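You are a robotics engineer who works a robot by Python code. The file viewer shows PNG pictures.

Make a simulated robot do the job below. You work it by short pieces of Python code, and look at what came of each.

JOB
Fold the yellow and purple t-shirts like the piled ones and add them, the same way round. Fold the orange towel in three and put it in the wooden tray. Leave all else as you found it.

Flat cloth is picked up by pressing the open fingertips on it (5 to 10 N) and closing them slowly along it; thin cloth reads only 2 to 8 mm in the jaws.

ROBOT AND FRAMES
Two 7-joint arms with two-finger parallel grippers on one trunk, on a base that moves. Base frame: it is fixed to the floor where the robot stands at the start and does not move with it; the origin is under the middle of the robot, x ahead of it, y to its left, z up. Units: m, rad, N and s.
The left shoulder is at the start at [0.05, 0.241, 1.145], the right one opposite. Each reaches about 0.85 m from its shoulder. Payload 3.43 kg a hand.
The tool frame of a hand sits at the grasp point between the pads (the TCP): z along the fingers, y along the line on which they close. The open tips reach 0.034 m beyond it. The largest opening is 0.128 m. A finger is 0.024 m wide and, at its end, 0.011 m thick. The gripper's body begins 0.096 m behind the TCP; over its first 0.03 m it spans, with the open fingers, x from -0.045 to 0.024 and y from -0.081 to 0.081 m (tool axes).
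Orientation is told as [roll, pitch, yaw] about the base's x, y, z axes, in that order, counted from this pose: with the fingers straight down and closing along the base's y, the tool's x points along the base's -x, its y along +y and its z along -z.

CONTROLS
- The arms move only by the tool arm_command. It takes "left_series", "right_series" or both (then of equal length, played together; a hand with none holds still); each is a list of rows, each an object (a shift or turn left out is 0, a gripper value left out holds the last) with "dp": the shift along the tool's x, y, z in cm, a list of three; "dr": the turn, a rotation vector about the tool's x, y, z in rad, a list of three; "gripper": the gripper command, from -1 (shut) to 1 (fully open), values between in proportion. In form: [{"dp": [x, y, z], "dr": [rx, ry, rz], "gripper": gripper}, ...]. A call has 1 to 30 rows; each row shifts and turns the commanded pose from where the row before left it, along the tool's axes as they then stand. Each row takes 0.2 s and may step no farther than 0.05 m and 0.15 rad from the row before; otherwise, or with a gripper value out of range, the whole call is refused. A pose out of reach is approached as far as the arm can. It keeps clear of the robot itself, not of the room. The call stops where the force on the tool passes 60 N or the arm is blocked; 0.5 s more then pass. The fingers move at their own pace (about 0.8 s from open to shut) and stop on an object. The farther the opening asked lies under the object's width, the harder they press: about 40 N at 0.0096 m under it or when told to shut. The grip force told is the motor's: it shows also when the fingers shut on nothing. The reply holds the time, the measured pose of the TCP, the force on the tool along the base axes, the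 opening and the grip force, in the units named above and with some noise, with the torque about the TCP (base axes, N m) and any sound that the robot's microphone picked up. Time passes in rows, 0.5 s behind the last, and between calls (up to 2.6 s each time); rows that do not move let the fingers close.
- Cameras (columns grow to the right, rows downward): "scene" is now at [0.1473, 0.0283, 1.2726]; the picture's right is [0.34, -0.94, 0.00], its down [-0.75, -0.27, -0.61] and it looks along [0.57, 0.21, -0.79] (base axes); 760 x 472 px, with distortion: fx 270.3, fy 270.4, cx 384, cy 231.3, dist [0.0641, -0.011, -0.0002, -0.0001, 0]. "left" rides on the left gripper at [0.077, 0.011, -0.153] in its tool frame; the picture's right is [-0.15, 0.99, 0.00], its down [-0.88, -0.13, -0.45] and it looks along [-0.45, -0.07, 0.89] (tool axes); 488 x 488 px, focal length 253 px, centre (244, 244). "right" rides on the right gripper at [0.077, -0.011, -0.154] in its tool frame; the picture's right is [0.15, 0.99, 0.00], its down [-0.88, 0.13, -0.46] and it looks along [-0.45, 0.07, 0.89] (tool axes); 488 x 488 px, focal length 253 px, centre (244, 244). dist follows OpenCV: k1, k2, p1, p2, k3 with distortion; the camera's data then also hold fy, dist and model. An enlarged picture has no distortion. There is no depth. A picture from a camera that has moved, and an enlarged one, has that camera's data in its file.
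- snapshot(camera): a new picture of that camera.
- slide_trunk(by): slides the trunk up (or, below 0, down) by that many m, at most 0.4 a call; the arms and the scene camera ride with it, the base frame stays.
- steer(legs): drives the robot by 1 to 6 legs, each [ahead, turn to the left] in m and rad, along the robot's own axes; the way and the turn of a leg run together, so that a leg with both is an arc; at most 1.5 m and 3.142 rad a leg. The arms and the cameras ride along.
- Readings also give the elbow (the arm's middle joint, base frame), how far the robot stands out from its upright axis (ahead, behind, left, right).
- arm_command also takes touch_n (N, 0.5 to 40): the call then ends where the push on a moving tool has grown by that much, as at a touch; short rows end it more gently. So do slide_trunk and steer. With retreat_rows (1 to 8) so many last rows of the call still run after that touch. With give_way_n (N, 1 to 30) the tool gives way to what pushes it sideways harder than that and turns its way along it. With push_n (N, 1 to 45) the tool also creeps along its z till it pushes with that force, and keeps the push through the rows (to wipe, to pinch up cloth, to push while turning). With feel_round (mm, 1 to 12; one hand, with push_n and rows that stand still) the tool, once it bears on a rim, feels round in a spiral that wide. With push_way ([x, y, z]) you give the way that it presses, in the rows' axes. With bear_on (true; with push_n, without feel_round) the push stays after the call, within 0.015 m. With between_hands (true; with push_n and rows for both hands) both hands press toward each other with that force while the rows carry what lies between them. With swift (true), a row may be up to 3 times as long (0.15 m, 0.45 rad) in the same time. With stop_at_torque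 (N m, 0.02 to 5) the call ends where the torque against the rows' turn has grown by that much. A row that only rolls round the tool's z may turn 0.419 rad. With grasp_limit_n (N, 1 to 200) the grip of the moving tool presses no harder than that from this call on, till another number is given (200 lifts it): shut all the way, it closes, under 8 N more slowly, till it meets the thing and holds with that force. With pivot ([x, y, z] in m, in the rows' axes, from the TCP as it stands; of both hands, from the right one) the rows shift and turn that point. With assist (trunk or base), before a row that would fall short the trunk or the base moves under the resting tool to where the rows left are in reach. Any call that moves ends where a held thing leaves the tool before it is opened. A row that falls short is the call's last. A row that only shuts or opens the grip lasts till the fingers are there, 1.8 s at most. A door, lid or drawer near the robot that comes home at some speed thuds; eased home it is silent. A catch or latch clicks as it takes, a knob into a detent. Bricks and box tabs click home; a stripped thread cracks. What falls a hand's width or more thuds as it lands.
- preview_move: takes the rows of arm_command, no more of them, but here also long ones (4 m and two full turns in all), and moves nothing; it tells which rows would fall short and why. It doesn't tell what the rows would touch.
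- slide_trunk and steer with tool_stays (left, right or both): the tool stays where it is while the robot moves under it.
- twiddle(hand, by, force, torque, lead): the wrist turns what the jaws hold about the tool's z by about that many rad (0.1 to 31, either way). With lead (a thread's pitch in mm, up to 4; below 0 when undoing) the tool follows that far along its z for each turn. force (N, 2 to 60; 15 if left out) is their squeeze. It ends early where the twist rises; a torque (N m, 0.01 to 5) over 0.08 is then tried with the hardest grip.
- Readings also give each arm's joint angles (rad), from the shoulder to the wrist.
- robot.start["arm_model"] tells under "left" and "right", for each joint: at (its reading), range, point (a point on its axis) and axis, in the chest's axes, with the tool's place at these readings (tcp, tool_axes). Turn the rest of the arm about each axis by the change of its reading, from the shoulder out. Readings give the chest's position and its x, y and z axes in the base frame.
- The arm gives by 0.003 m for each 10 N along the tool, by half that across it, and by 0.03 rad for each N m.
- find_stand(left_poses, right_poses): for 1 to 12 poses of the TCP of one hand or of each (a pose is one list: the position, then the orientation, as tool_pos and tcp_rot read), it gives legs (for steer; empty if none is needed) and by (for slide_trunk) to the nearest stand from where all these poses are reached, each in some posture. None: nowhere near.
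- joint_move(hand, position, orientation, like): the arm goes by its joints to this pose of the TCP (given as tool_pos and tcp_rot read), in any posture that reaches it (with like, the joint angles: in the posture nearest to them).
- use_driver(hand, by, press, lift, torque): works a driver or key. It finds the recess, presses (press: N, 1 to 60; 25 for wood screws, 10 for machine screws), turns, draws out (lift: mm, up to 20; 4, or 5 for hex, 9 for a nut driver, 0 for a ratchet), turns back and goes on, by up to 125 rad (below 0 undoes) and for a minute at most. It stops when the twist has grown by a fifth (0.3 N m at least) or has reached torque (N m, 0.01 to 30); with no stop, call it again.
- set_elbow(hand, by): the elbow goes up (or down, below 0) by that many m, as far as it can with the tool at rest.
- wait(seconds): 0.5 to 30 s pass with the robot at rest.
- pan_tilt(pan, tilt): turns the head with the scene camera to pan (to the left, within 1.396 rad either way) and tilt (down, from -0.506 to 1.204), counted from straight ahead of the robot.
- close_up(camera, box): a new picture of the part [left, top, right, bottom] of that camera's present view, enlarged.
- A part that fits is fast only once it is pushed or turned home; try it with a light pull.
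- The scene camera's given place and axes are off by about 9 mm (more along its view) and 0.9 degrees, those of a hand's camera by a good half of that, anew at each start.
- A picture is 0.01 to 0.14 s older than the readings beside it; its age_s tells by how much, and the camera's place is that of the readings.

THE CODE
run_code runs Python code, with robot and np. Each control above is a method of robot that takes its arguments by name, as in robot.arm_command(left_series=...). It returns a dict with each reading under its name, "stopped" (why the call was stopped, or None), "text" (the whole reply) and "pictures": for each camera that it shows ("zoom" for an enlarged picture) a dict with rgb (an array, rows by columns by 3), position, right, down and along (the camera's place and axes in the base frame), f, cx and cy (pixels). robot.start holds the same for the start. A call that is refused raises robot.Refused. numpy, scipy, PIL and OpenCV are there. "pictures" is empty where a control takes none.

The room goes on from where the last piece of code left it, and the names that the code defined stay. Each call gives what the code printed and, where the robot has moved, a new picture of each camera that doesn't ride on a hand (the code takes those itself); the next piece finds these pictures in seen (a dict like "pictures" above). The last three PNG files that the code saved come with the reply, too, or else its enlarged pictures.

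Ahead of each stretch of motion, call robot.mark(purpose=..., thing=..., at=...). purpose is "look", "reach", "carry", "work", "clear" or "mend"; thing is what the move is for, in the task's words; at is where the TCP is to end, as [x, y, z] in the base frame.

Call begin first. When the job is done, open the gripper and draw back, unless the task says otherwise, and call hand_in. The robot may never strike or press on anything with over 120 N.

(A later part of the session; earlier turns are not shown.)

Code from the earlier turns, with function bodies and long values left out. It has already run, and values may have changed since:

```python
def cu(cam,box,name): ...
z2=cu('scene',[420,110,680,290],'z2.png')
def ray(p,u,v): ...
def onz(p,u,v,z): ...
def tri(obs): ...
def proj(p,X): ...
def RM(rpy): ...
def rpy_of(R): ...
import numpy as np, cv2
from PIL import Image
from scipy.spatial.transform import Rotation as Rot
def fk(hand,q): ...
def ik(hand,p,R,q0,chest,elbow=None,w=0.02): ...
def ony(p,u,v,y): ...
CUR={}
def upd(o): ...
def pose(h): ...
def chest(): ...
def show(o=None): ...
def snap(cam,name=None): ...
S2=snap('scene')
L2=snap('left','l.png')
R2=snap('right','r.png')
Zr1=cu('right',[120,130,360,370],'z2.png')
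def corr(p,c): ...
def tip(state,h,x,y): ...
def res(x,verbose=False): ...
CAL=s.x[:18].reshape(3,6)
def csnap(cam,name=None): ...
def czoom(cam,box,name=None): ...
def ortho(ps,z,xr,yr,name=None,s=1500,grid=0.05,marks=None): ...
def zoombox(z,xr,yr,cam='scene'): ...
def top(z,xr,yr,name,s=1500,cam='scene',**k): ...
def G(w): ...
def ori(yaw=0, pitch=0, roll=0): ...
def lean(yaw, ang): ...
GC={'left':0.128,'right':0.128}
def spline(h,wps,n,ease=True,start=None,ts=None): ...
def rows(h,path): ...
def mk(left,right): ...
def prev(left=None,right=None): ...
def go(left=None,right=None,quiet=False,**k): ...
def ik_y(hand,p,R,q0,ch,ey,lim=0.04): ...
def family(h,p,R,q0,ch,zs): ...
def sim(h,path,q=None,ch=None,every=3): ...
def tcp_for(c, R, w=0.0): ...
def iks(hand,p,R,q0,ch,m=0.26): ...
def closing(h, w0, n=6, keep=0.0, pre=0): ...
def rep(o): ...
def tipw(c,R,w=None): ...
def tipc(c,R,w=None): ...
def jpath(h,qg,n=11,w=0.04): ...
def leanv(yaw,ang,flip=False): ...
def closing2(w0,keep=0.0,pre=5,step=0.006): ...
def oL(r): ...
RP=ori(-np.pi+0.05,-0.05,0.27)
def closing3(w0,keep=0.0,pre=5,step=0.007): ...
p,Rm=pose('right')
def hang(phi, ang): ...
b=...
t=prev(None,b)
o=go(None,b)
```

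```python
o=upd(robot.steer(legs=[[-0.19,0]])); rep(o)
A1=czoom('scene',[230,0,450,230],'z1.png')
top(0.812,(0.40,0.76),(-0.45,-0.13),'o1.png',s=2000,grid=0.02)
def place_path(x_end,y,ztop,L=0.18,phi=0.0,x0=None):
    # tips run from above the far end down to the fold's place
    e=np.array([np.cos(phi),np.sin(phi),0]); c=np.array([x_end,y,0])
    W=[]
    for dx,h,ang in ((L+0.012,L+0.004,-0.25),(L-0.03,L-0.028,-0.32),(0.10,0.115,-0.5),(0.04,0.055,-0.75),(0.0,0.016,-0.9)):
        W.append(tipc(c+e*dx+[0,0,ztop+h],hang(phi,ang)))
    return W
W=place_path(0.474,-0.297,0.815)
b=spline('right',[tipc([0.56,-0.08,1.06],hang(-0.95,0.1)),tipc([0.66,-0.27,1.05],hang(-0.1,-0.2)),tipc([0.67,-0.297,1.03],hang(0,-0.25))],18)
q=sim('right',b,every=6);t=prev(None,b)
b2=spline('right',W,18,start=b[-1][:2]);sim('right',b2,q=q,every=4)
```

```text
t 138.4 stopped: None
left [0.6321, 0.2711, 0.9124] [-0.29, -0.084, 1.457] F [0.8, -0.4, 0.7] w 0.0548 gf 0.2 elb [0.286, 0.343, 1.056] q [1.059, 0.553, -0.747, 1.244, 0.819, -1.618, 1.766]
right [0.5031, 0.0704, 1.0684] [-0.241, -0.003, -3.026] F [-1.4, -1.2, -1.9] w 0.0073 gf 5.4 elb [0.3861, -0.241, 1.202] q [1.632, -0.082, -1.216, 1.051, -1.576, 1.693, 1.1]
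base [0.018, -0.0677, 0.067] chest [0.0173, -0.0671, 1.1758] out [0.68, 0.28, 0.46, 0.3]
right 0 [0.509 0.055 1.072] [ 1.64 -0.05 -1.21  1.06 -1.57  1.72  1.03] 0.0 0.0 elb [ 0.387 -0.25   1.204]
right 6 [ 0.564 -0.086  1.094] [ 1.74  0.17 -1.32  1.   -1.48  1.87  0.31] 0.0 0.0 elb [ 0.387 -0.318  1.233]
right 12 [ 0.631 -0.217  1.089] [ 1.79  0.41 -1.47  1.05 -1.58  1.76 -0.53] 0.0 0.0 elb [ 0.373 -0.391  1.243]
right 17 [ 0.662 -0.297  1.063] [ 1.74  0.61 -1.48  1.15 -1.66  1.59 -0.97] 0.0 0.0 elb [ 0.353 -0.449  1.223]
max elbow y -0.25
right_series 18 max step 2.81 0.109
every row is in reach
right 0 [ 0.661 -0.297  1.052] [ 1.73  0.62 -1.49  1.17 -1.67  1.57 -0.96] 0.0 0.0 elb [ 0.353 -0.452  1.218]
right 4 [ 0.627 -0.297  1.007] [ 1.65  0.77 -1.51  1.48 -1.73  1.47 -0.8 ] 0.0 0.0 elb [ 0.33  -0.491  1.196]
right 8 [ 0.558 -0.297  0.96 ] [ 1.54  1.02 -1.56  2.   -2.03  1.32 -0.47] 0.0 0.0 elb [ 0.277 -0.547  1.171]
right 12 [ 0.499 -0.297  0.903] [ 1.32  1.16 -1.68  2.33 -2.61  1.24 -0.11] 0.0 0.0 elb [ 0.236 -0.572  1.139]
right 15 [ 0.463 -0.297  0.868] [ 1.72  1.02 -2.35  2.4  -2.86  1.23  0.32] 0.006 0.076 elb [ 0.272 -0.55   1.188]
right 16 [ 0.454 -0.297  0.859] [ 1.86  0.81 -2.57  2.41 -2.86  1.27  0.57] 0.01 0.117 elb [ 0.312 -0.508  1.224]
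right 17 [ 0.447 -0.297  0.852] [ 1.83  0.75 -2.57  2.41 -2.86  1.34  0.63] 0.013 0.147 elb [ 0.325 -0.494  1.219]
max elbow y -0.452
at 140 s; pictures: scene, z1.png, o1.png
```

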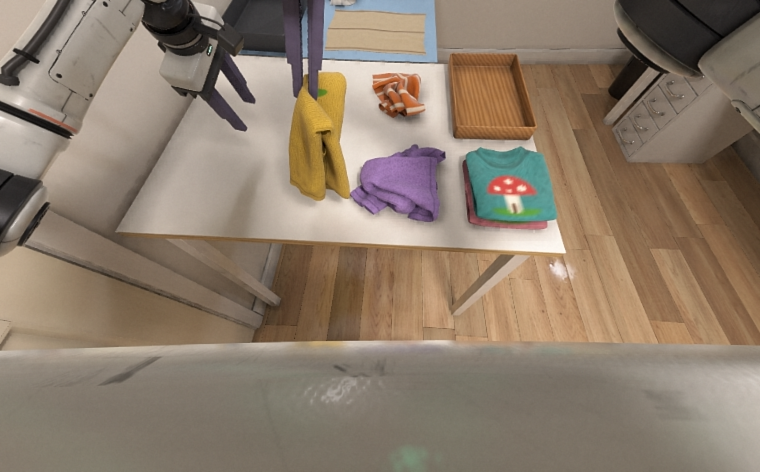

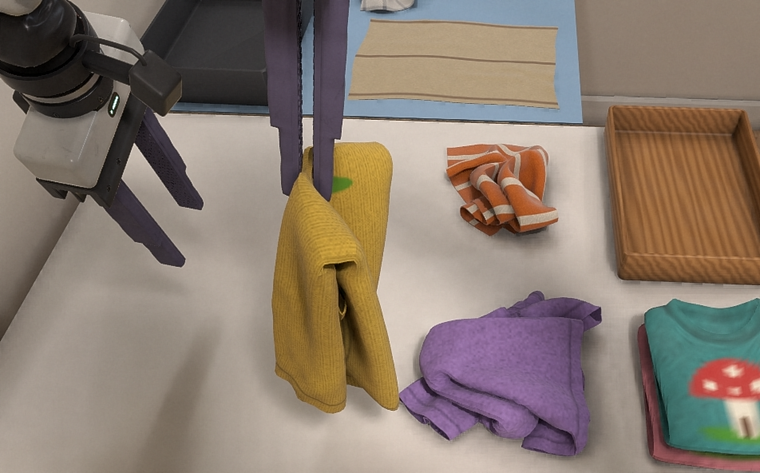

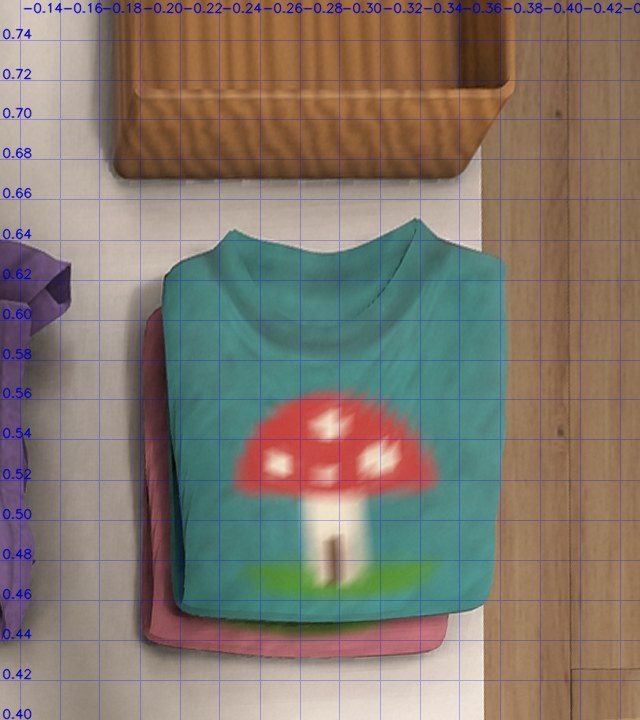

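```python
b=spline('right',[tipc([0.56,-0.08,1.06],hang(-0.95,0.1)),tipc([0.65,-0.27,1.05],hang(-0.1,-0.25)),tipc([0.665,-0.297,1.035],hang(0,-0.3))],20)
t=prev(None,b); assert 'every row' in t
robot.mark(purpose='carry',thing='folded yellow t-shirt, to the pile',at=[0.45,-0.297,0.85])
o=go(None,b)
A1=czoom('scene',[430,20,680,240],'z1.png')
Rc=csnap('right','r.png');Lc=csnap('left','l.png')
```

```text
right_series 20 max step 2.52 0.099
every row is in reach
["right joints allow a turn about the tool's z of: [3.84, -2.094]"]
t 145.7 stopped: None
left [0.6318, 0.2709, 0.9121] [-0.29, -0.084, 1.456] F [0.2, -0.4, 0.4] w 0.0548 gf 0.0 elb [0.285, 0.343, 1.057] q [1.058, 0.553, -0.747, 1.244, 0.819, -1.616, 1.766]
right [0.6547, -0.2977, 1.0669] [0.3, -0.003, -1.573] F [-0.2, -0.3, 0.0] w 0.0045 gf 39.9 elb [0.345, -0.464, 1.2239] q [1.749, 0.663, -1.487, 1.262, -1.682, 1.562, -0.915]
base [0.0186, -0.0651, 0.059] chest [0.0171, -0.0672, 1.1766] out [0.68, 0.28, 0.46, 0.48]
at 146 s; pictures: scene, z1.png, r.png, l.png
```

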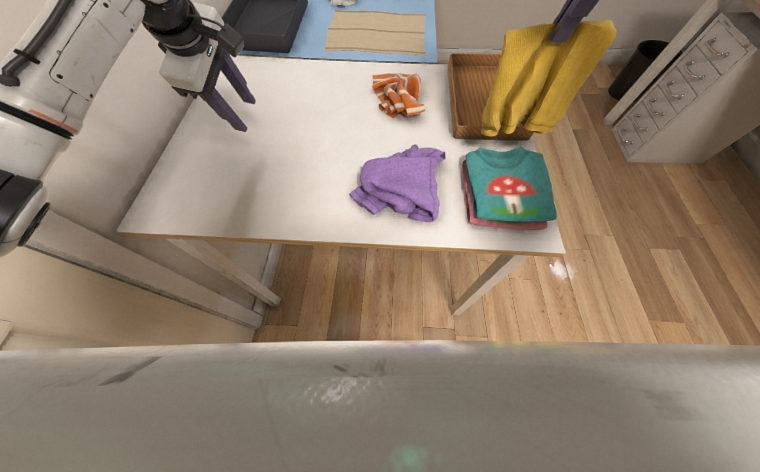

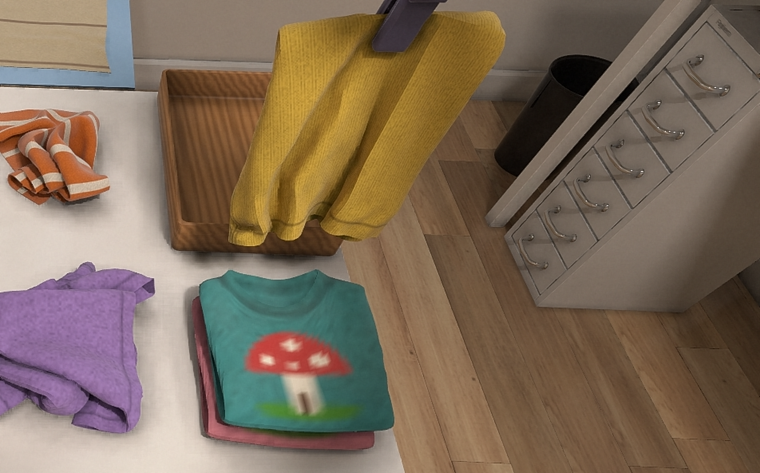

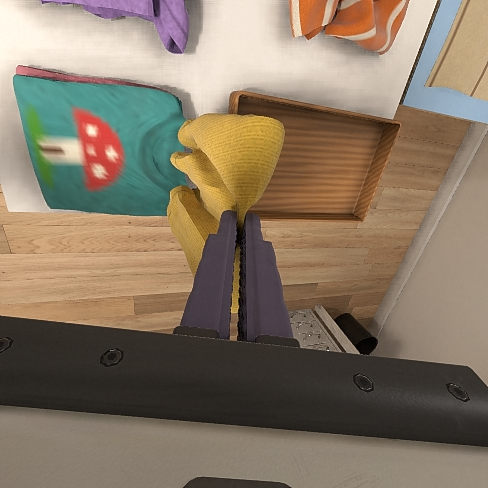

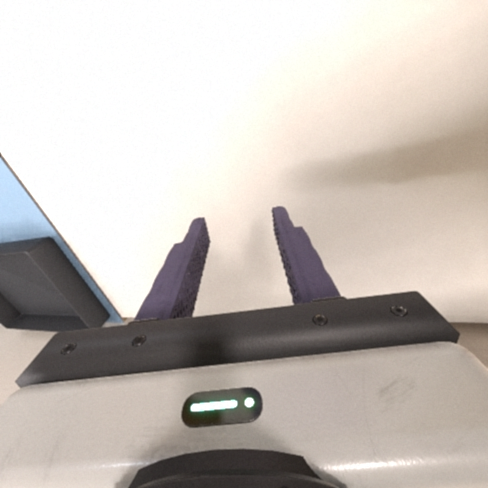

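```python
for n,u,v in (('a',(250,246),(179,137)),('b',(288,240),(171,158)),('c',(352,240),(170,192))):
    print(n,tri([(A1,*u),(Rc,*v)]))
print('fold corners',tri([(A1,279,28),(Rc,281,122)]))
def onx(p,u,v,x):
    o,d=ray(p,u,v); return o+d*(x-o[0])/d[0]
print(onx(A1,500,20,0.69),onx(A1,279,28,0.69))
for ez in (1.22,1.14,1.10):
    q=ik('right',*pose('right'),np.array(CUR['right_joint angles']),chest(),elbow=ez,w=0.003)[0]
    W=place_path(0.474,-0.297,0.815)
    W[-1]=tipc([0.474,-0.297,0.831],hang(0,-0.8));W[-2]=tipc([0.514,-0.297,0.87],hang(0,-0.68))
    print(ez,q.round(2));sim('right',spline('right',W,18),q=q,every=0)
```

```text
a (array([ 0.6344, -0.2556,  0.8535]), [np.float64(0.00314071502440072), np.float64(0.0031407150244007636)])
b (array([ 0.6233, -0.2807,  0.8732]), [np.float64(0.00040968400721213524), np.float64(0.0004096840072120977)])
c (array([ 0.6199, -0.3286,  0.8794]), [np.float64(0.007411440472413634), np.float64(0.007411440472413631)])
fold corners (array([ 0.6868, -0.2234,  1.0242]), [np.float64(0.0007726664859246845), np.float64(0.0007726664859247452)])
[ 0.69   -0.3889  1.0325] [ 0.69   -0.2252  1.0224]
1.22 [ 1.73  0.66 -1.46  1.26 -1.7   1.58 -0.92]
right 16 [ 0.457 -0.297  0.862] [ 1.48  1.13 -2.09  2.4  -2.86  1.23  0.16] 0.003 0.038 elb [ 0.246 -0.568  1.153]
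right 17 [ 0.45  -0.297  0.855] [ 1.65  1.04 -2.31  2.41 -2.86  1.23  0.29] 0.006 0.072 elb [ 0.268 -0.554  1.177]
max elbow y -0.458
1.14 [ 1.39  0.53 -0.82  1.26 -2.16  1.88 -1.03]
right 16 [ 0.457 -0.297  0.862] [ 1.45  1.13 -2.06  2.4  -2.86  1.23  0.15] 0.003 0.038 elb [ 0.244 -0.569  1.15 ]
right 17 [ 0.45  -0.297  0.855] [ 1.65  1.04 -2.31  2.41 -2.86  1.23  0.29] 0.006 0.072 elb [ 0.268 -0.554  1.177]
max elbow y -0.432
1.1 [ 1.27  0.4  -0.53  1.26 -2.43  2.01 -1.15]
right 16 [ 0.457 -0.297  0.862] [ 1.45  1.14 -2.06  2.4  -2.86  1.23  0.15] 0.003 0.038 elb [ 0.244 -0.569  1.15 ]
right 17 [ 0.45  -0.297  0.855] [ 1.65  1.04 -2.31  2.41 -2.86  1.23  0.29] 0.006 0.072 elb [ 0.268 -0.554  1.177]
max elbow y -0.402
at 146 s; pictures: none, as the robot has not moved
```

```python
Y=-0.292
W=[tipc([0.70,Y,0.995],hang(0,-0.3)),tipc([0.69,Y,0.979],hang(0,-0.3)),tipc([0.64,Y,0.972],hang(0,-0.33)),tipc([0.598,Y,0.954],hang(0,-0.38)),tipc([0.548,Y,0.915],hang(0,-0.48)),tipc([0.498,Y,0.867],hang(0,-0.58)),tipc([0.468,Y,0.836],hang(0,-0.66))]
b=spline('right',W,26)
sim('right',b,every=0);t=prev(None,b); assert 'every row' in t
robot.mark(purpose='carry',thing='folded yellow t-shirt, onto the pile',at=b[-1][0].tolist())
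o=go(None,b)
A1=czoom('scene',[430,100,630,260],'z1.png')
Rc=csnap('right','r.png')
top(0.828,(0.40,0.76),(-0.45,-0.13),'o1.png',s=2000,grid=0.02)
```

```text
right 25 [ 0.447 -0.292  0.863] [ 1.24  1.17 -1.78  2.41 -2.73  1.27 -0.01] 0.0 0.0 elb [ 0.23  -0.573  1.127]
max elbow y -0.437
right_series 26 max step 1.74 0.026
every row is in reach
["right joints allow a turn about the tool's z of: [3.665, -3.316]"]
t 153.3 stopped: None
left [0.6318, 0.271, 0.9121] [-0.29, -0.084, 1.456] F [0.3, -0.2, 0.5] w 0.0548 gf 0.1 elb [0.285, 0.343, 1.056] q [1.059, 0.553, -0.747, 1.246, 0.819, -1.618, 1.766]
right [0.4472, -0.291, 0.8632] [0.656, 0.007, -1.572] F [-1.1, 0.6, -0.5] w 0.0045 gf 40.3 elb [0.23, -0.573, 1.126] q [1.234, 1.168, -1.766, 2.414, -2.723, 1.272, -0.007]
base [0.0186, -0.0651, 0.059] chest [0.0171, -0.0671, 1.1756] out [0.68, 0.28, 0.46, 0.58]
at 153 s; pictures: scene, z1.png, r.png, o1.png
```

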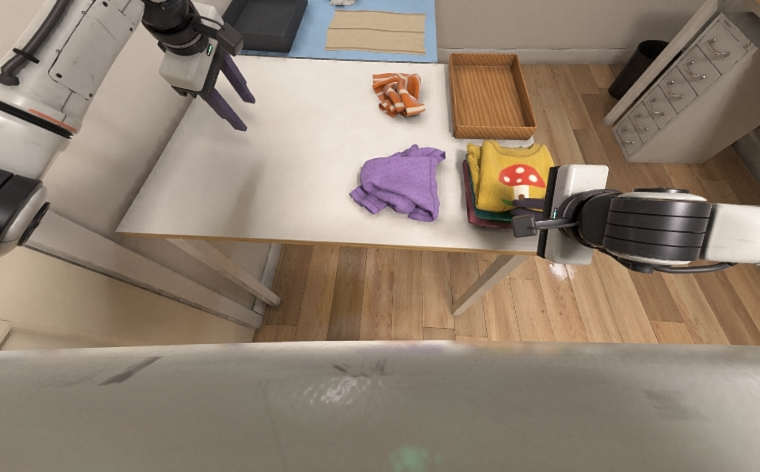

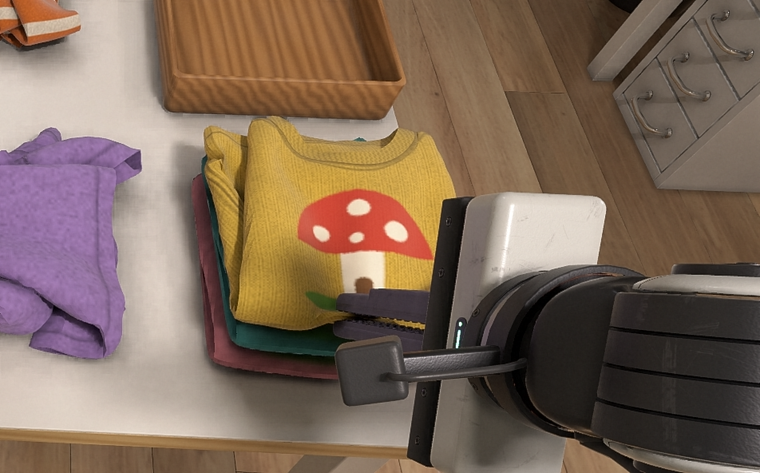

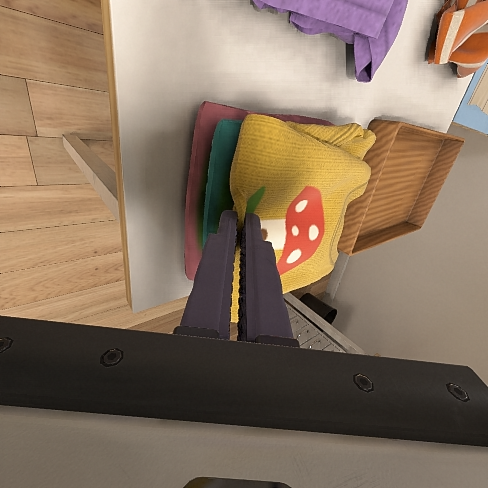

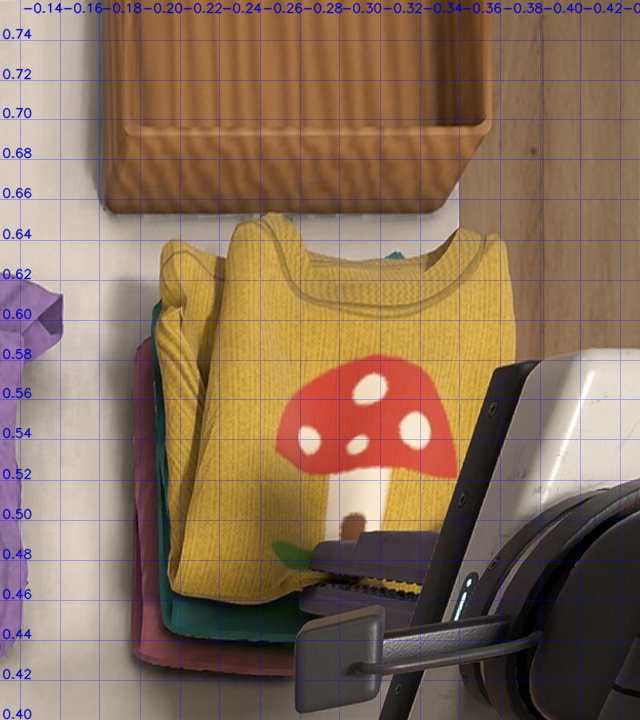

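```python
A2=czoom('right',[180,90,400,310],'z2.png')
A1=czoom('scene',[455,130,565,215],'z1.png')
```

```text
at 153 s; pictures: z2.png, z1.png
```

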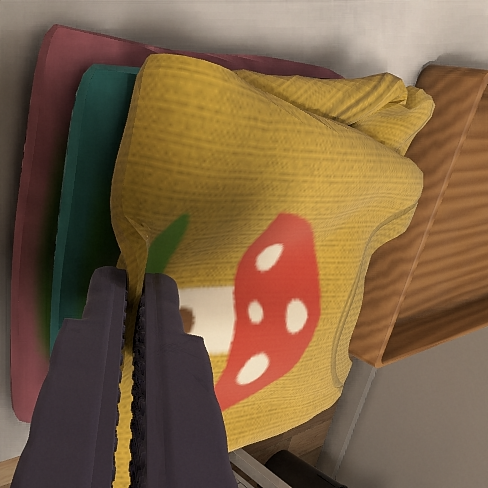

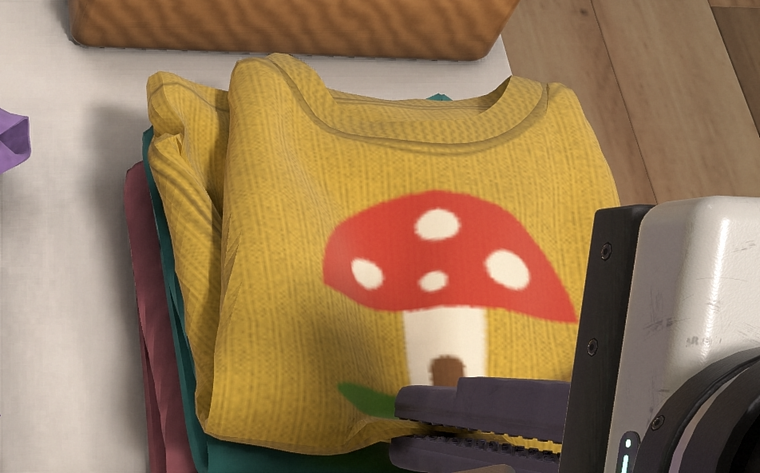

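```python
for n,u,v in (('spot top',(437,224),(296,316)),('spot left',(367,273),(269,257)),('spot right',(507,269),(252,368)),('spot mid',(433,280),(256,312)),('L shoulder',(238,62),(420,172)),('L collar tip',(275,54),(412,222)),('hem L corner',(152,75),(432,100)),('fold L corner',(204,428),(148,56)),('R shoulder',(560,84),(336,402)),('grass',(338,385),(188,214))):
    print(n,tri([(A1,*u),(A2,*v)]))
```

```text
spot top (array([ 0.5445, -0.3011,  0.8512]), [np.float64(0.00045433487049724707), np.float64(0.000454334870497296)])
spot left (array([ 0.5264, -0.2762,  0.844 ]), [np.float64(0.0002345671166657826), np.float64(0.00023456711666581392)])
spot right (array([ 0.5269, -0.3234,  0.8491]), [np.float64(0.0008039978951053084), np.float64(0.000803997895105196)])
spot mid (array([ 0.5203, -0.2964,  0.849 ]), [np.float64(0.00041524570008582277), np.float64(0.0004152457000857715)])
L shoulder (array([ 0.6392, -0.2457,  0.8352]), [np.float64(0.00031856824715317307), np.float64(0.00031856824715325113)])
L collar tip (array([ 0.6499, -0.2673,  0.8327]), [np.float64(0.004209456130688362), np.float64(0.004209456130688327)])
hem L corner (array([ 0.6367, -0.2132,  0.8296]), [np.float64(0.00046396175218459785), np.float64(0.0004639617521848316)])
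fold L corner (array([ 0.4644, -0.2149,  0.8318]), [np.float64(0.00020421319654499446), np.float64(0.00020421319654490233)])
R shoulder (array([ 0.6312, -0.3735,  0.8377]), [np.float64(0.0021901315461750176), np.float64(0.0021901315461750307)])
grass (array([ 0.469 , -0.2538,  0.8546]), [np.float64(0.0002177582514072213), np.float64(0.0002177582514073291)])
at 153 s; pictures: none, as the robot has not moved
```

```python
b=spline('right',[tipc([0.471,Y,0.841],hang(0,-0.6),0.03),tipc([0.428,Y,0.839],hang(0,-0.35),0.03),tipc([0.45,Y+0.02,0.91],hang(0,-0.2),0.05)],14,ts=[0.32,0.65,1],ease=False)
sim('right',b,every=0);t=prev(None,b); assert 'every row' in t
robot.mark(purpose='clear',thing='folded yellow t-shirt',at=b[-1][0].tolist())
o=go(None,b)
A1=czoom('scene',[430,100,630,260],'z1.png')
Rc=csnap('right','r.png')
top(0.838,(0.40,0.76),(-0.45,-0.13),'o1.png',s=2000,grid=0.02)
```

```text
right 13 [ 0.443 -0.272  0.943] [ 1.55  1.02 -1.55  2.19 -1.77  1.51 -0.34] 0.0 0.0 elb [ 0.276 -0.547  1.173]
max elbow y -0.547
right_series 14 max step 2.5 0.054
every row is in reach
["right joints allow a turn about the tool's z of: [3.316, -2.618]"]
t 156.5 stopped: None
left [0.6318, 0.271, 0.9121] [-0.29, -0.084, 1.456] F [0.2, -0.2, 0.1] w 0.0548 gf 0.0 elb [0.285, 0.343, 1.056] q [1.059, 0.553, -0.747, 1.246, 0.819, -1.618, 1.766]
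right [0.4424, -0.2713, 0.9435] [0.201, -0.007, -1.566] F [0.6, 0.0, -1.1] w 0.0498 gf 0.3 elb [0.277, -0.546, 1.173] q [1.553, 1.019, -1.553, 2.19, -1.77, 1.517, -0.339]
base [0.0186, -0.0651, 0.059] chest [0.017, -0.067, 1.1756] out [0.68, 0.28, 0.46, 0.55]
at 157 s; pictures: scene, z1.png, r.png, o1.png
```

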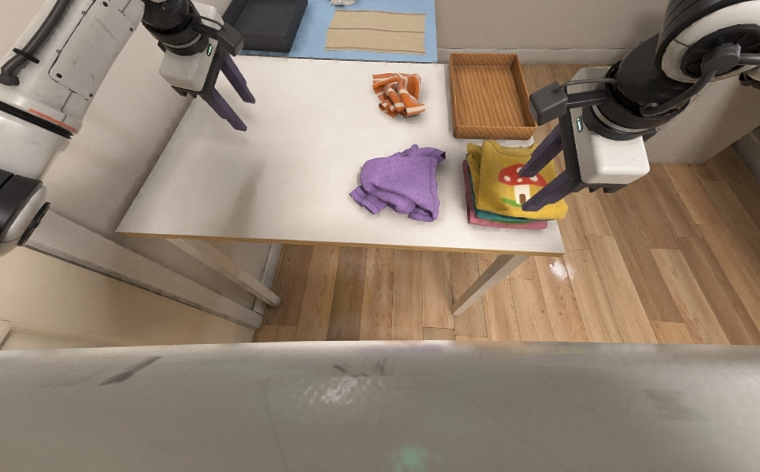

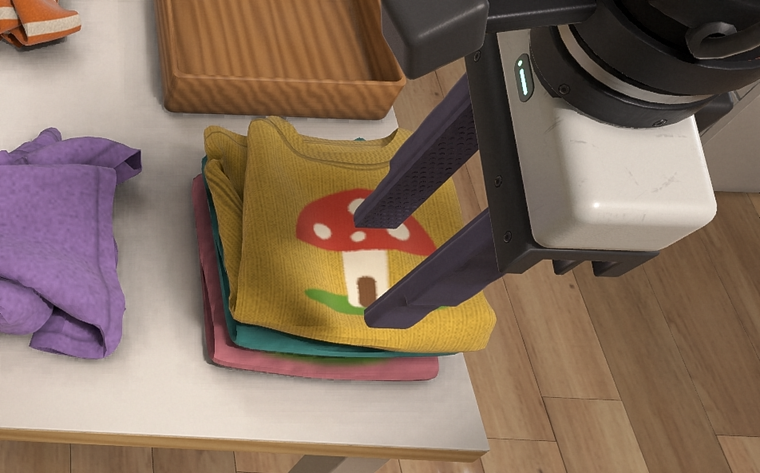

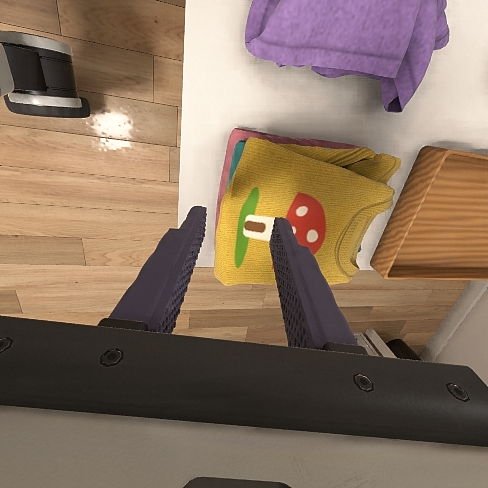

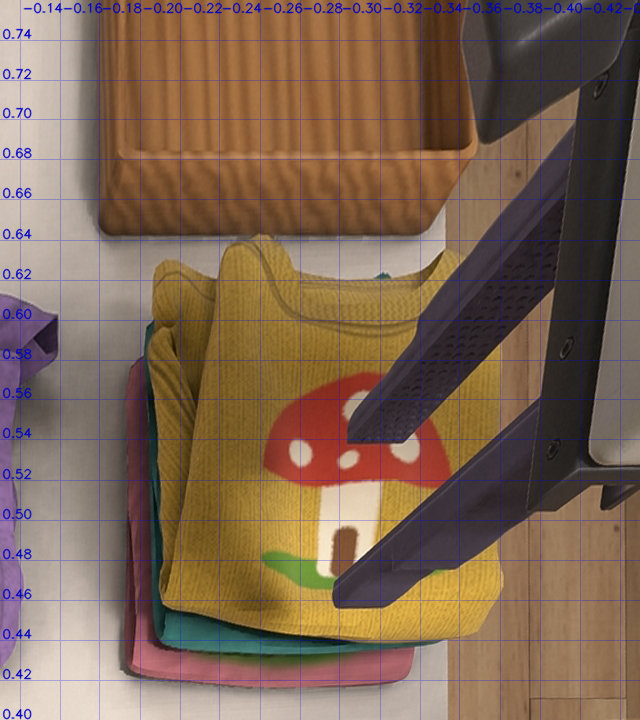

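```python
P1=czoom('scene',[340,135,460,230],'z1.png')
P2=czoom('right',[235,0,465,130],'z2.png')
ortho([corr(S2,CAL[0]),corr(z2,CAL[0])],0.79,(0.42,0.72),(-0.2,0.1),'o1.png',s=2400,grid=0.02)
```

```text
at 157 s; pictures: z1.png, z2.png, o1.png
```

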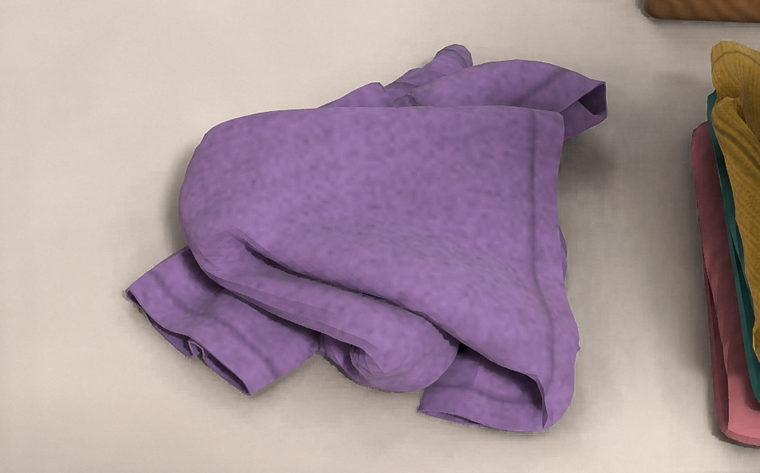

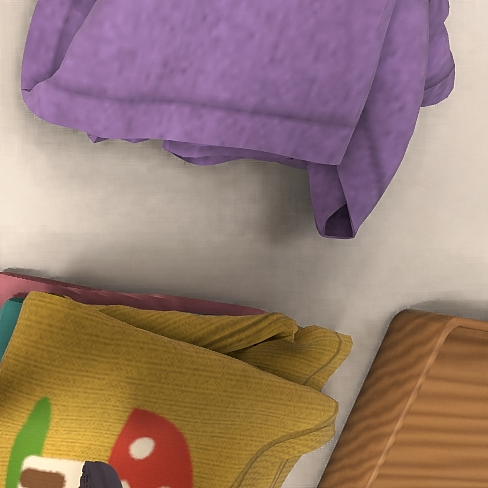

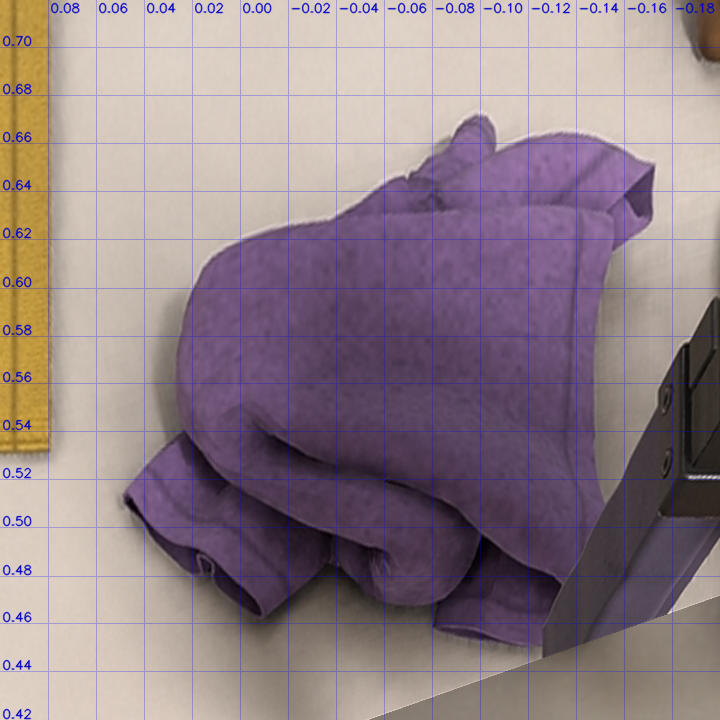

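```python
z2c=corr(z2,CAL[0]);Zr1c=corr(Zr1,CAL[2]);R2c=corr(R2,CAL[2]);L2c=corr(L2,CAL[1])
print('far tip upper',tri([(P1,605,81),(P2,356,237),(z2c,387,281)]))
print('far tip lower',tri([(P1,606,118),(P2,320,237),(z2c,386,302)]))
print('top layer far corner',tri([(P1,563,113),(P2,341,165),(Zr1c,302,228)]))
print('near corner',tri([(P1,418,411),(z2c,256,436),(R2c,347,124)]))
print('near curl',tri([(P1,545,428),(R2c,298,105)]))
print('sleeve a',tri([(P1,124,292),(z2c,99,336),(L2c,74,75)]))
print('sleeve b',tri([(P1,251,396),(z2c,159,406),(R2c,413,141)]))
print('far bit',tri([(P1,458,45),(z2c,298,245),(Zr1c,338,304)]))
Image.fromarray(cv2.resize(R2['rgb'][90:290,235:445],None,fx=3.4,fy=3.4,interpolation=cv2.INTER_CUBIC)).save('z1.png')
```

```text
far tip upper (array([ 0.6374, -0.167 ,  0.8048]), [np.float64(0.0013585750275747416), np.float64(0.002430266104678396), np.float64(0.0012049072487916271)])
far tip lower (array([ 0.6229, -0.1693,  0.7957]), [np.float64(0.0010866700643278042), np.float64(0.0028016769724840958), np.float64(0.0018017709359091716)])
top layer far corner (array([ 0.6015, -0.142 ,  0.8224]), [np.float64(0.003150361395754747), np.float64(0.001124132746165383), np.float64(0.0021948165604752136)])
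near corner (array([ 0.4653, -0.0837,  0.7807]), [np.float64(0.0008938327507058821), np.float64(0.0008999668567631715), np.float64(6.345204099541639e-05)])
near curl (array([ 0.4596, -0.1396,  0.7778]), [np.float64(0.0015765255296291921), np.float64(0.0015765255296292305)])
sleeve a (array([0.5162, 0.0481, 0.7847]), [np.float64(0.0007056879488513762), np.float64(0.0008868598723712524), np.float64(0.0006799959115579376)])
sleeve b (array([ 0.4652, -0.0102,  0.7865]), [np.float64(0.0018753726897159913), np.float64(0.0008282716661927479), np.float64(0.00214462654658683)])
far bit (array([ 0.6649, -0.0975,  0.7959]), [np.float64(0.0019321530549065683), np.float64(0.0013365669430034975), np.float64(0.0017066253065437227)])
at 157 s; pictures: z1.png
```

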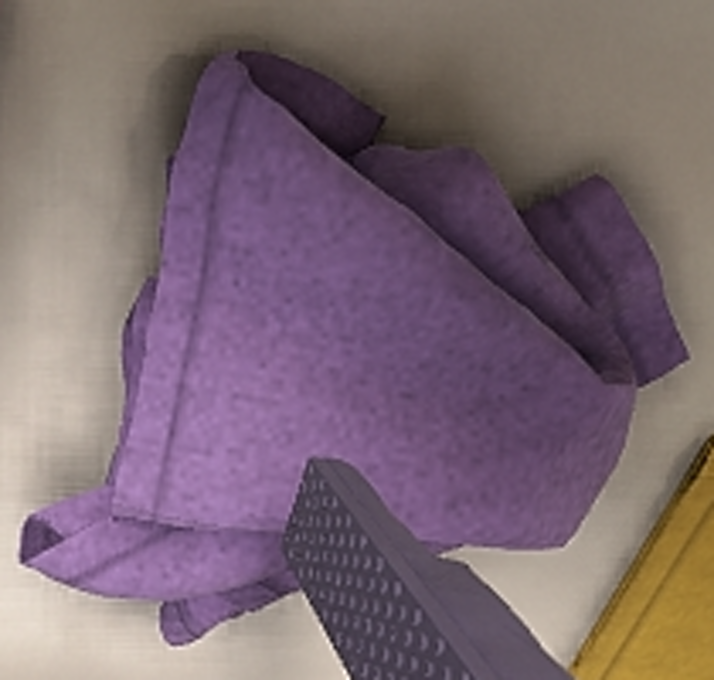

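```python
Q1=czoom('right',[355,45,445,120],'z1.png')
Q2=czoom('scene',[400,140,455,175],'z2.png')
Q3=czoom('scene',[385,190,450,230],'z3.png')
```

```text
at 157 s; pictures: z1.png, z2.png, z3.png
```

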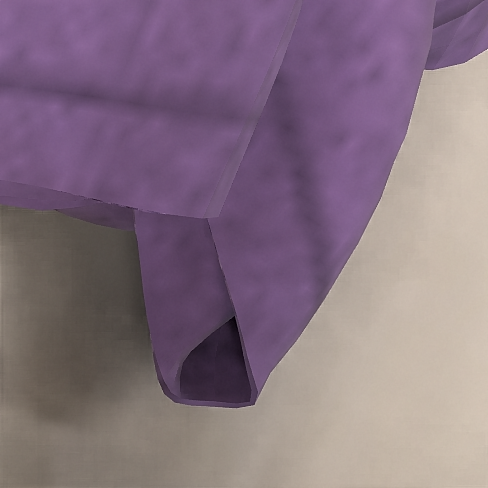

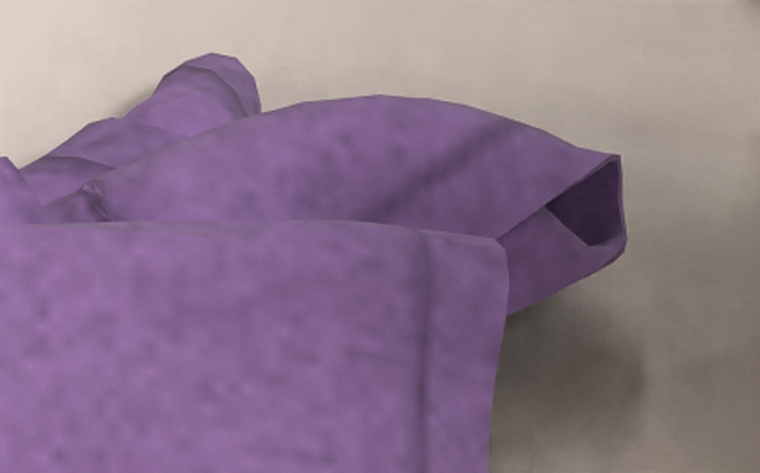

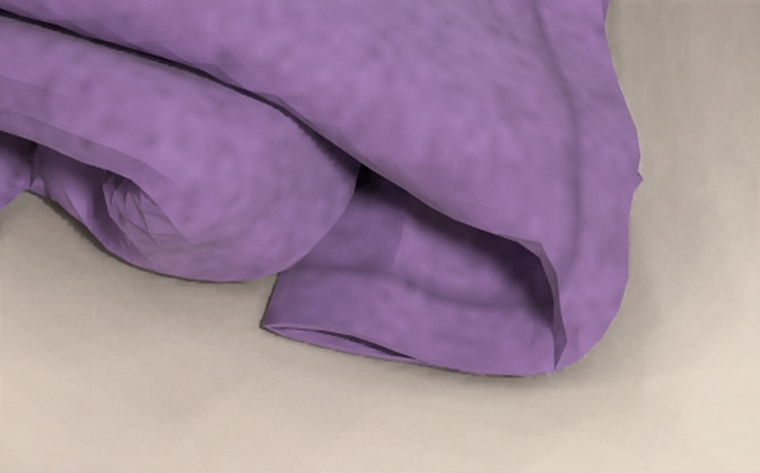

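```python
RS=ori(0,-0.15,0)
RE=ori(0,0,0.65)
b=spline('right',[tipc([0.57,-0.33,0.885],ori(-0.25,-0.15,0),0.012),tipc([0.595,-0.337,0.855],RS,0.012),tipc([0.595,-0.337,0.832],RS,0.012),tipc([0.597,-0.291,0.831],RS,0.104),tipc([0.597,-0.28,0.885],RS,0.104)],30,ts=[0.36,0.46,0.55,0.87,1],ease=False)
RN=leanv(-0.15,0.45)
a=spline('left',[tipc([0.56,0.12,0.89],ori(1.2,-0.3,0.0),0.04),tipc([0.47,-0.02,0.885],ori(0.45,-0.42,0),0.036),tipc([0.44,-0.09,0.86],RN,0.036)],30)
sim('left',a,every=4);sim('right',b,every=0);t=prev(a,b)
```

```text
left 0 [0.627 0.261 0.913] [ 1.05  0.55 -0.75  1.29  0.82 -1.63  1.78] 0.0 0.0 elb [0.284 0.343 1.053]
left 4 [0.598 0.205 0.918] [ 1.01  0.54 -0.77  1.48  0.82 -1.71  1.87] 0.0 0.0 elb [0.282 0.337 1.042]
left 8 [0.56  0.138 0.922] [ 0.99  0.49 -0.83  1.66  0.83 -1.78  1.96] 0.0 0.0 elb [0.285 0.323 1.033]
left 12 [0.518 0.072 0.922] [ 1.02  0.44 -0.99  1.83  0.83 -1.81  1.97] 0.0 0.0 elb [0.295 0.309 1.034]
left 16 [0.476 0.013 0.919] [ 1.09  0.37 -1.18  1.95  0.82 -1.81  1.92] 0.0 0.0 elb [0.312 0.287 1.046]
left 20 [ 0.45  -0.033  0.914] [ 1.17  0.28 -1.34  1.98  0.82 -1.78  1.81] 0.0 0.0 elb [0.328 0.261 1.061]
left 24 [ 0.434 -0.065  0.903] [ 1.2   0.21 -1.43  1.97  0.81 -1.73  1.65] 0.0 0.0 elb [0.336 0.24  1.067]
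left 28 [ 0.426 -0.085  0.893] [ 1.22  0.17 -1.5   1.95  0.8  -1.68  1.51] 0.0 0.0 elb [0.34  0.228 1.07 ]
left 29 [ 0.425 -0.088  0.891] [ 1.22  0.16 -1.51  1.95  0.8  -1.67  1.49] 0.0 0.0 elb [0.34  0.226 1.071]
max elbow y 0.343
right 29 [ 0.592 -0.28   0.919] [ 1.55  0.74 -1.61  1.49 -1.69  1.41 -2.32] 0.0 0.0 elb [ 0.336 -0.483  1.17 ]
max elbow y -0.483
left_series 30 max step 1.96 0.08
right_series 30 max step 1.89 0.122
every row is in reach
at 157 s; pictures: scene
```

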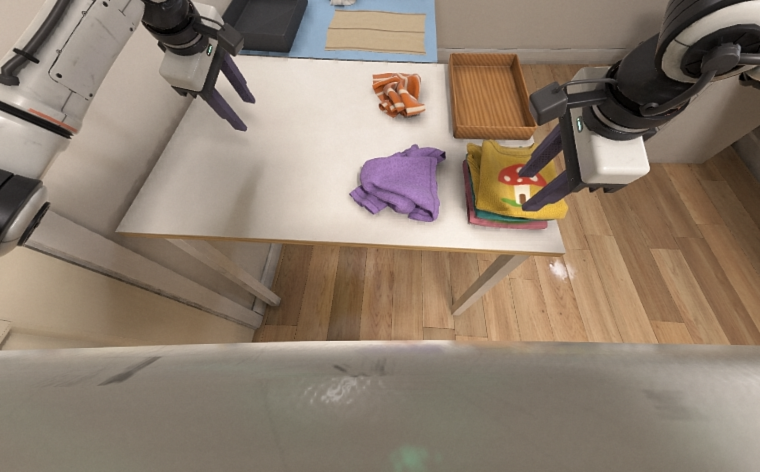

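```python
robot.mark(purpose='work',thing='yellow t-shirt on the pile, smooth it',at=b[25][0].tolist())
o=go(a,b)
Rc=csnap('right','r.png');Lc=csnap('left','l.png')
top(0.838,(0.40,0.76),(-0.45,-0.13),'o1.png',s=2000,grid=0.02)
```

```text
["left joints allow a turn about the tool's z of: [4.887, -2.269]", "right joints allow a turn about the tool's z of: [5.236, -0.698]"]
t 163.0 stopped: None
left [0.4251, -0.088, 0.8909] [0.002, -0.45, -0.148] F [0.5, -0.3, 0.7] w 0.0367 gf 0.0 elb [0.336, 0.224, 1.059] q [1.175, 0.159, -1.468, 1.948, 0.763, -1.707, 1.456]
right [0.5925, -0.2802, 0.9187] [0.002, -0.152, -0.005] F [-1.6, 0.2, 0.3] w 0.1035 gf 0.0 elb [0.336, -0.484, 1.17] q [1.552, 0.742, -1.616, 1.489, -1.691, 1.405, -2.314]
base [0.0186, -0.0651, 0.059] chest [0.0171, -0.0672, 1.1762] out [0.59, 0.28, 0.33, 0.5]
at 163 s; pictures: scene, r.png, l.png, o1.png
```

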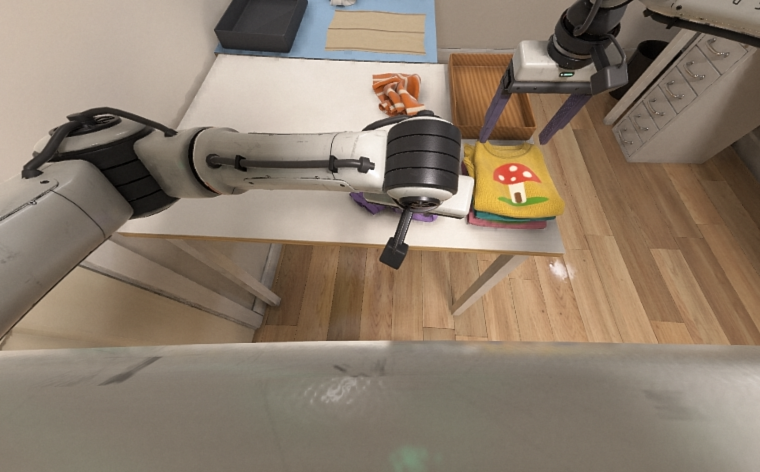

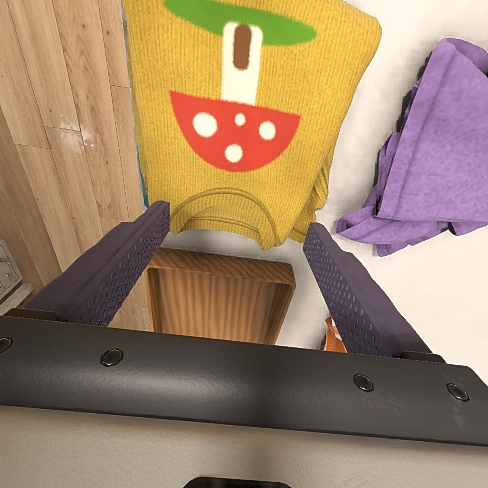

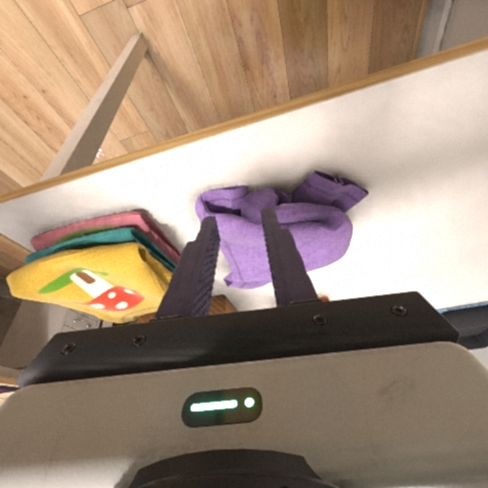

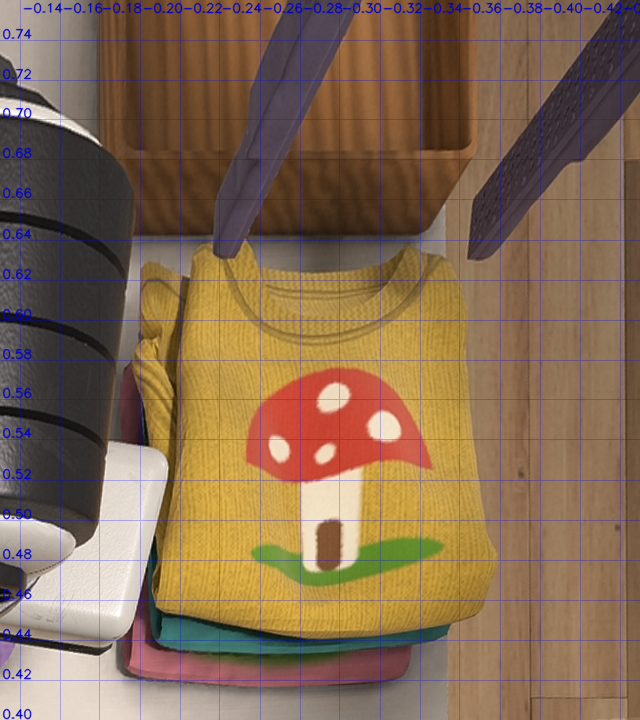

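```python
U1=czoom('right',[325,150,445,270],'z1.png')
U2=czoom('left',[185,160,305,300],'z2.png')
```

```text
at 163 s; pictures: z1.png, z2.png
```

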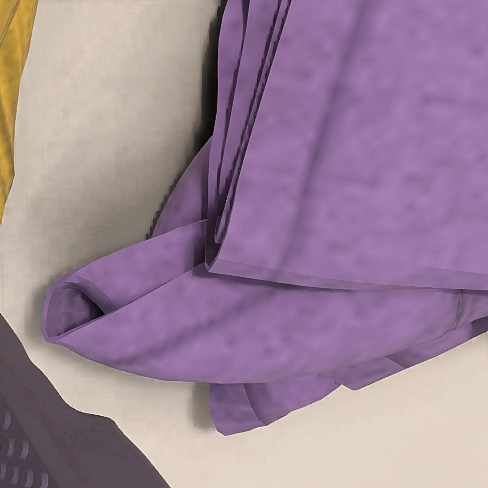

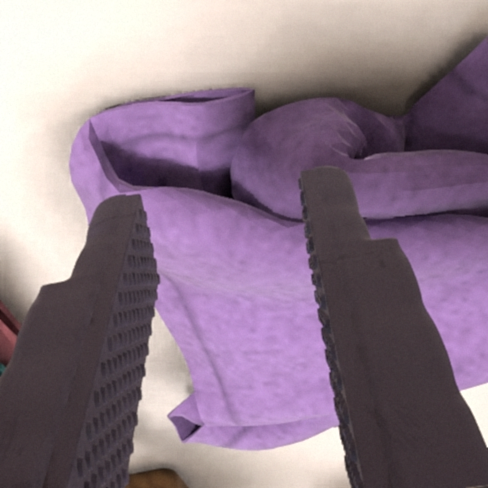

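```python
U3=czoom('right',[355,90,465,200],'z1.png')
Image.fromarray(cv2.resize(P2['rgb'][90:210,60:360],None,fx=2.5,fy=2.5,interpolation=cv2.INTER_CUBIC)).save('z2.png')
```

```text
at 163 s; pictures: z1.png, z2.png
```

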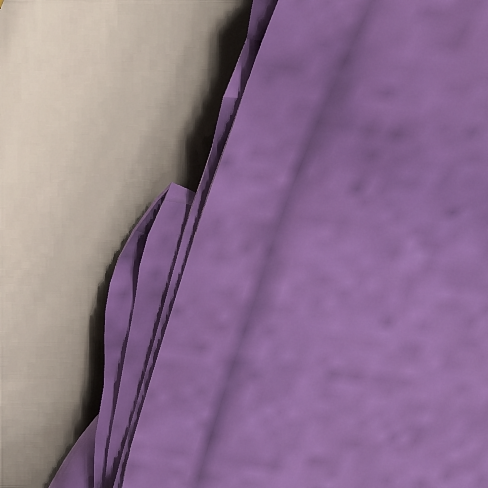

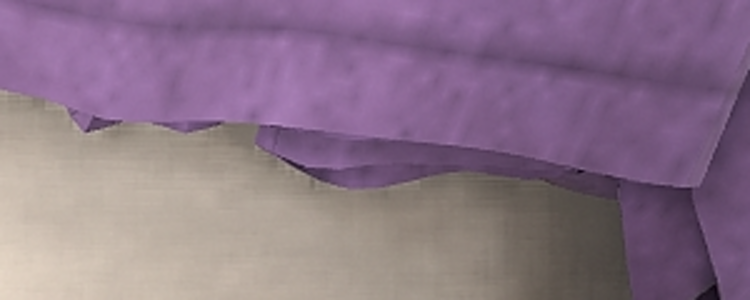

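```python
print('true corner',tri([(U3,173,183),(P2,162,148)]))
print('bulge',tri([(U3,108,270),(P2,200,165),(R2c,271,189)]))
print('fold corner',tri([(U1,210,270),(P2,341,165),(U2,198,425),(P1,563,113)]))
print('inner fold',ray(U1,219,240))
print('near corner',tri([(U2,254,90),(Q3,262,326)]))
print('top hem near',tri([(U2,90,120),(Q3,555,370)]))
print('overhang',tri([(U2,130,192),(Q3,540,243)]))
for z in (0.815,0.822,0.83): print(z,'top hem over corner',onz(U3,200,200,z),onz(P2,165,139,z),onz(P1,556,225,z))
```

```text
true corner (array([ 0.5291, -0.1451,  0.7893]), [np.float64(0.00038314802813110474), np.float64(0.0003831480281311583)])
bulge (array([ 0.5499, -0.1484,  0.7879]), [np.float64(0.0015057684666913533), np.float64(0.0010608337274218677), np.float64(0.0007194124199431942)])
fold corner (array([ 0.6004, -0.1438,  0.8223]), [np.float64(0.002565604890138104), np.float64(0.0027451705533884183), np.float64(0.003988549835237853), np.float64(0.001729088039419824)])
inner fold (array([ 0.4968, -0.2877,  1.0482]), array([ 0.343 ,  0.5062, -0.7913]))
near corner (array([ 0.4562, -0.082 ,  0.7945]), [np.float64(0.0003944912818631134), np.float64(0.0003944912818629642)])
top hem near (array([ 0.4536, -0.1344,  0.7898]), [np.float64(0.001184133154673939), np.float64(0.0011841331546738694)])
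overhang (array([ 0.4683, -0.1281,  0.8091]), [np.float64(0.0022476930590045164), np.float64(0.0022476930590045194)])
0.815 top hem over corner [ 0.5282 -0.1524  0.815 ] [ 0.5183 -0.1463  0.815 ] [ 0.5405 -0.1396  0.815 ]
0.822 top hem over corner [ 0.5273 -0.1564  0.822 ] [ 0.5154 -0.1476  0.822 ] [ 0.5348 -0.1382  0.822 ]
0.83 top hem over corner [ 0.5262 -0.1611  0.83  ] [ 0.512  -0.1491  0.83  ] [ 0.5282 -0.1367  0.83  ]
at 163 s; pictures: none, as the robot has not moved
```

```python
RN=leanv(-0.12,0.58)
cN=np.array([0.461,-0.102,0.79])
a=spline('left',[tipw(cN+[-0.02,0,0.022],RN,0.032),tipw(cN,RN,0.032)],7)
t=prev(a,None); assert 'every row' in t
robot.mark(purpose='reach',thing='purple t-shirt, near hem corner',at=a[-1][0].tolist())
o=go(a,None)
U2=czoom('left',[170,140,320,290],'z2.png')
```

```text
left_series 7 max step 1.28 0.039
every row is in reach
["left joints allow a turn about the tool's z of: [3.84, -2.269]"]
t 165.1 stopped: None
left [0.4534, -0.1011, 0.8253] [0.0, -0.579, -0.124] F [0.2, 0.3, 0.2] w 0.0318 gf 0.2 elb [0.324, 0.215, 1.032] q [1.091, 0.134, -1.628, 1.81, 0.503, -1.532, 1.515]
right [0.5926, -0.2803, 0.9185] [0.002, -0.152, -0.005] F [-1.6, 0.3, -0.3] w 0.1035 gf 0.0 elb [0.336, -0.484, 1.17] q [1.55, 0.74, -1.618, 1.487, -1.691, 1.403, -2.314]
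base [0.0186, -0.0651, 0.059] chest [0.017, -0.0671, 1.1764] out [0.59, 0.28, 0.31, 0.5]
at 165 s; pictures: scene, z2.png
```

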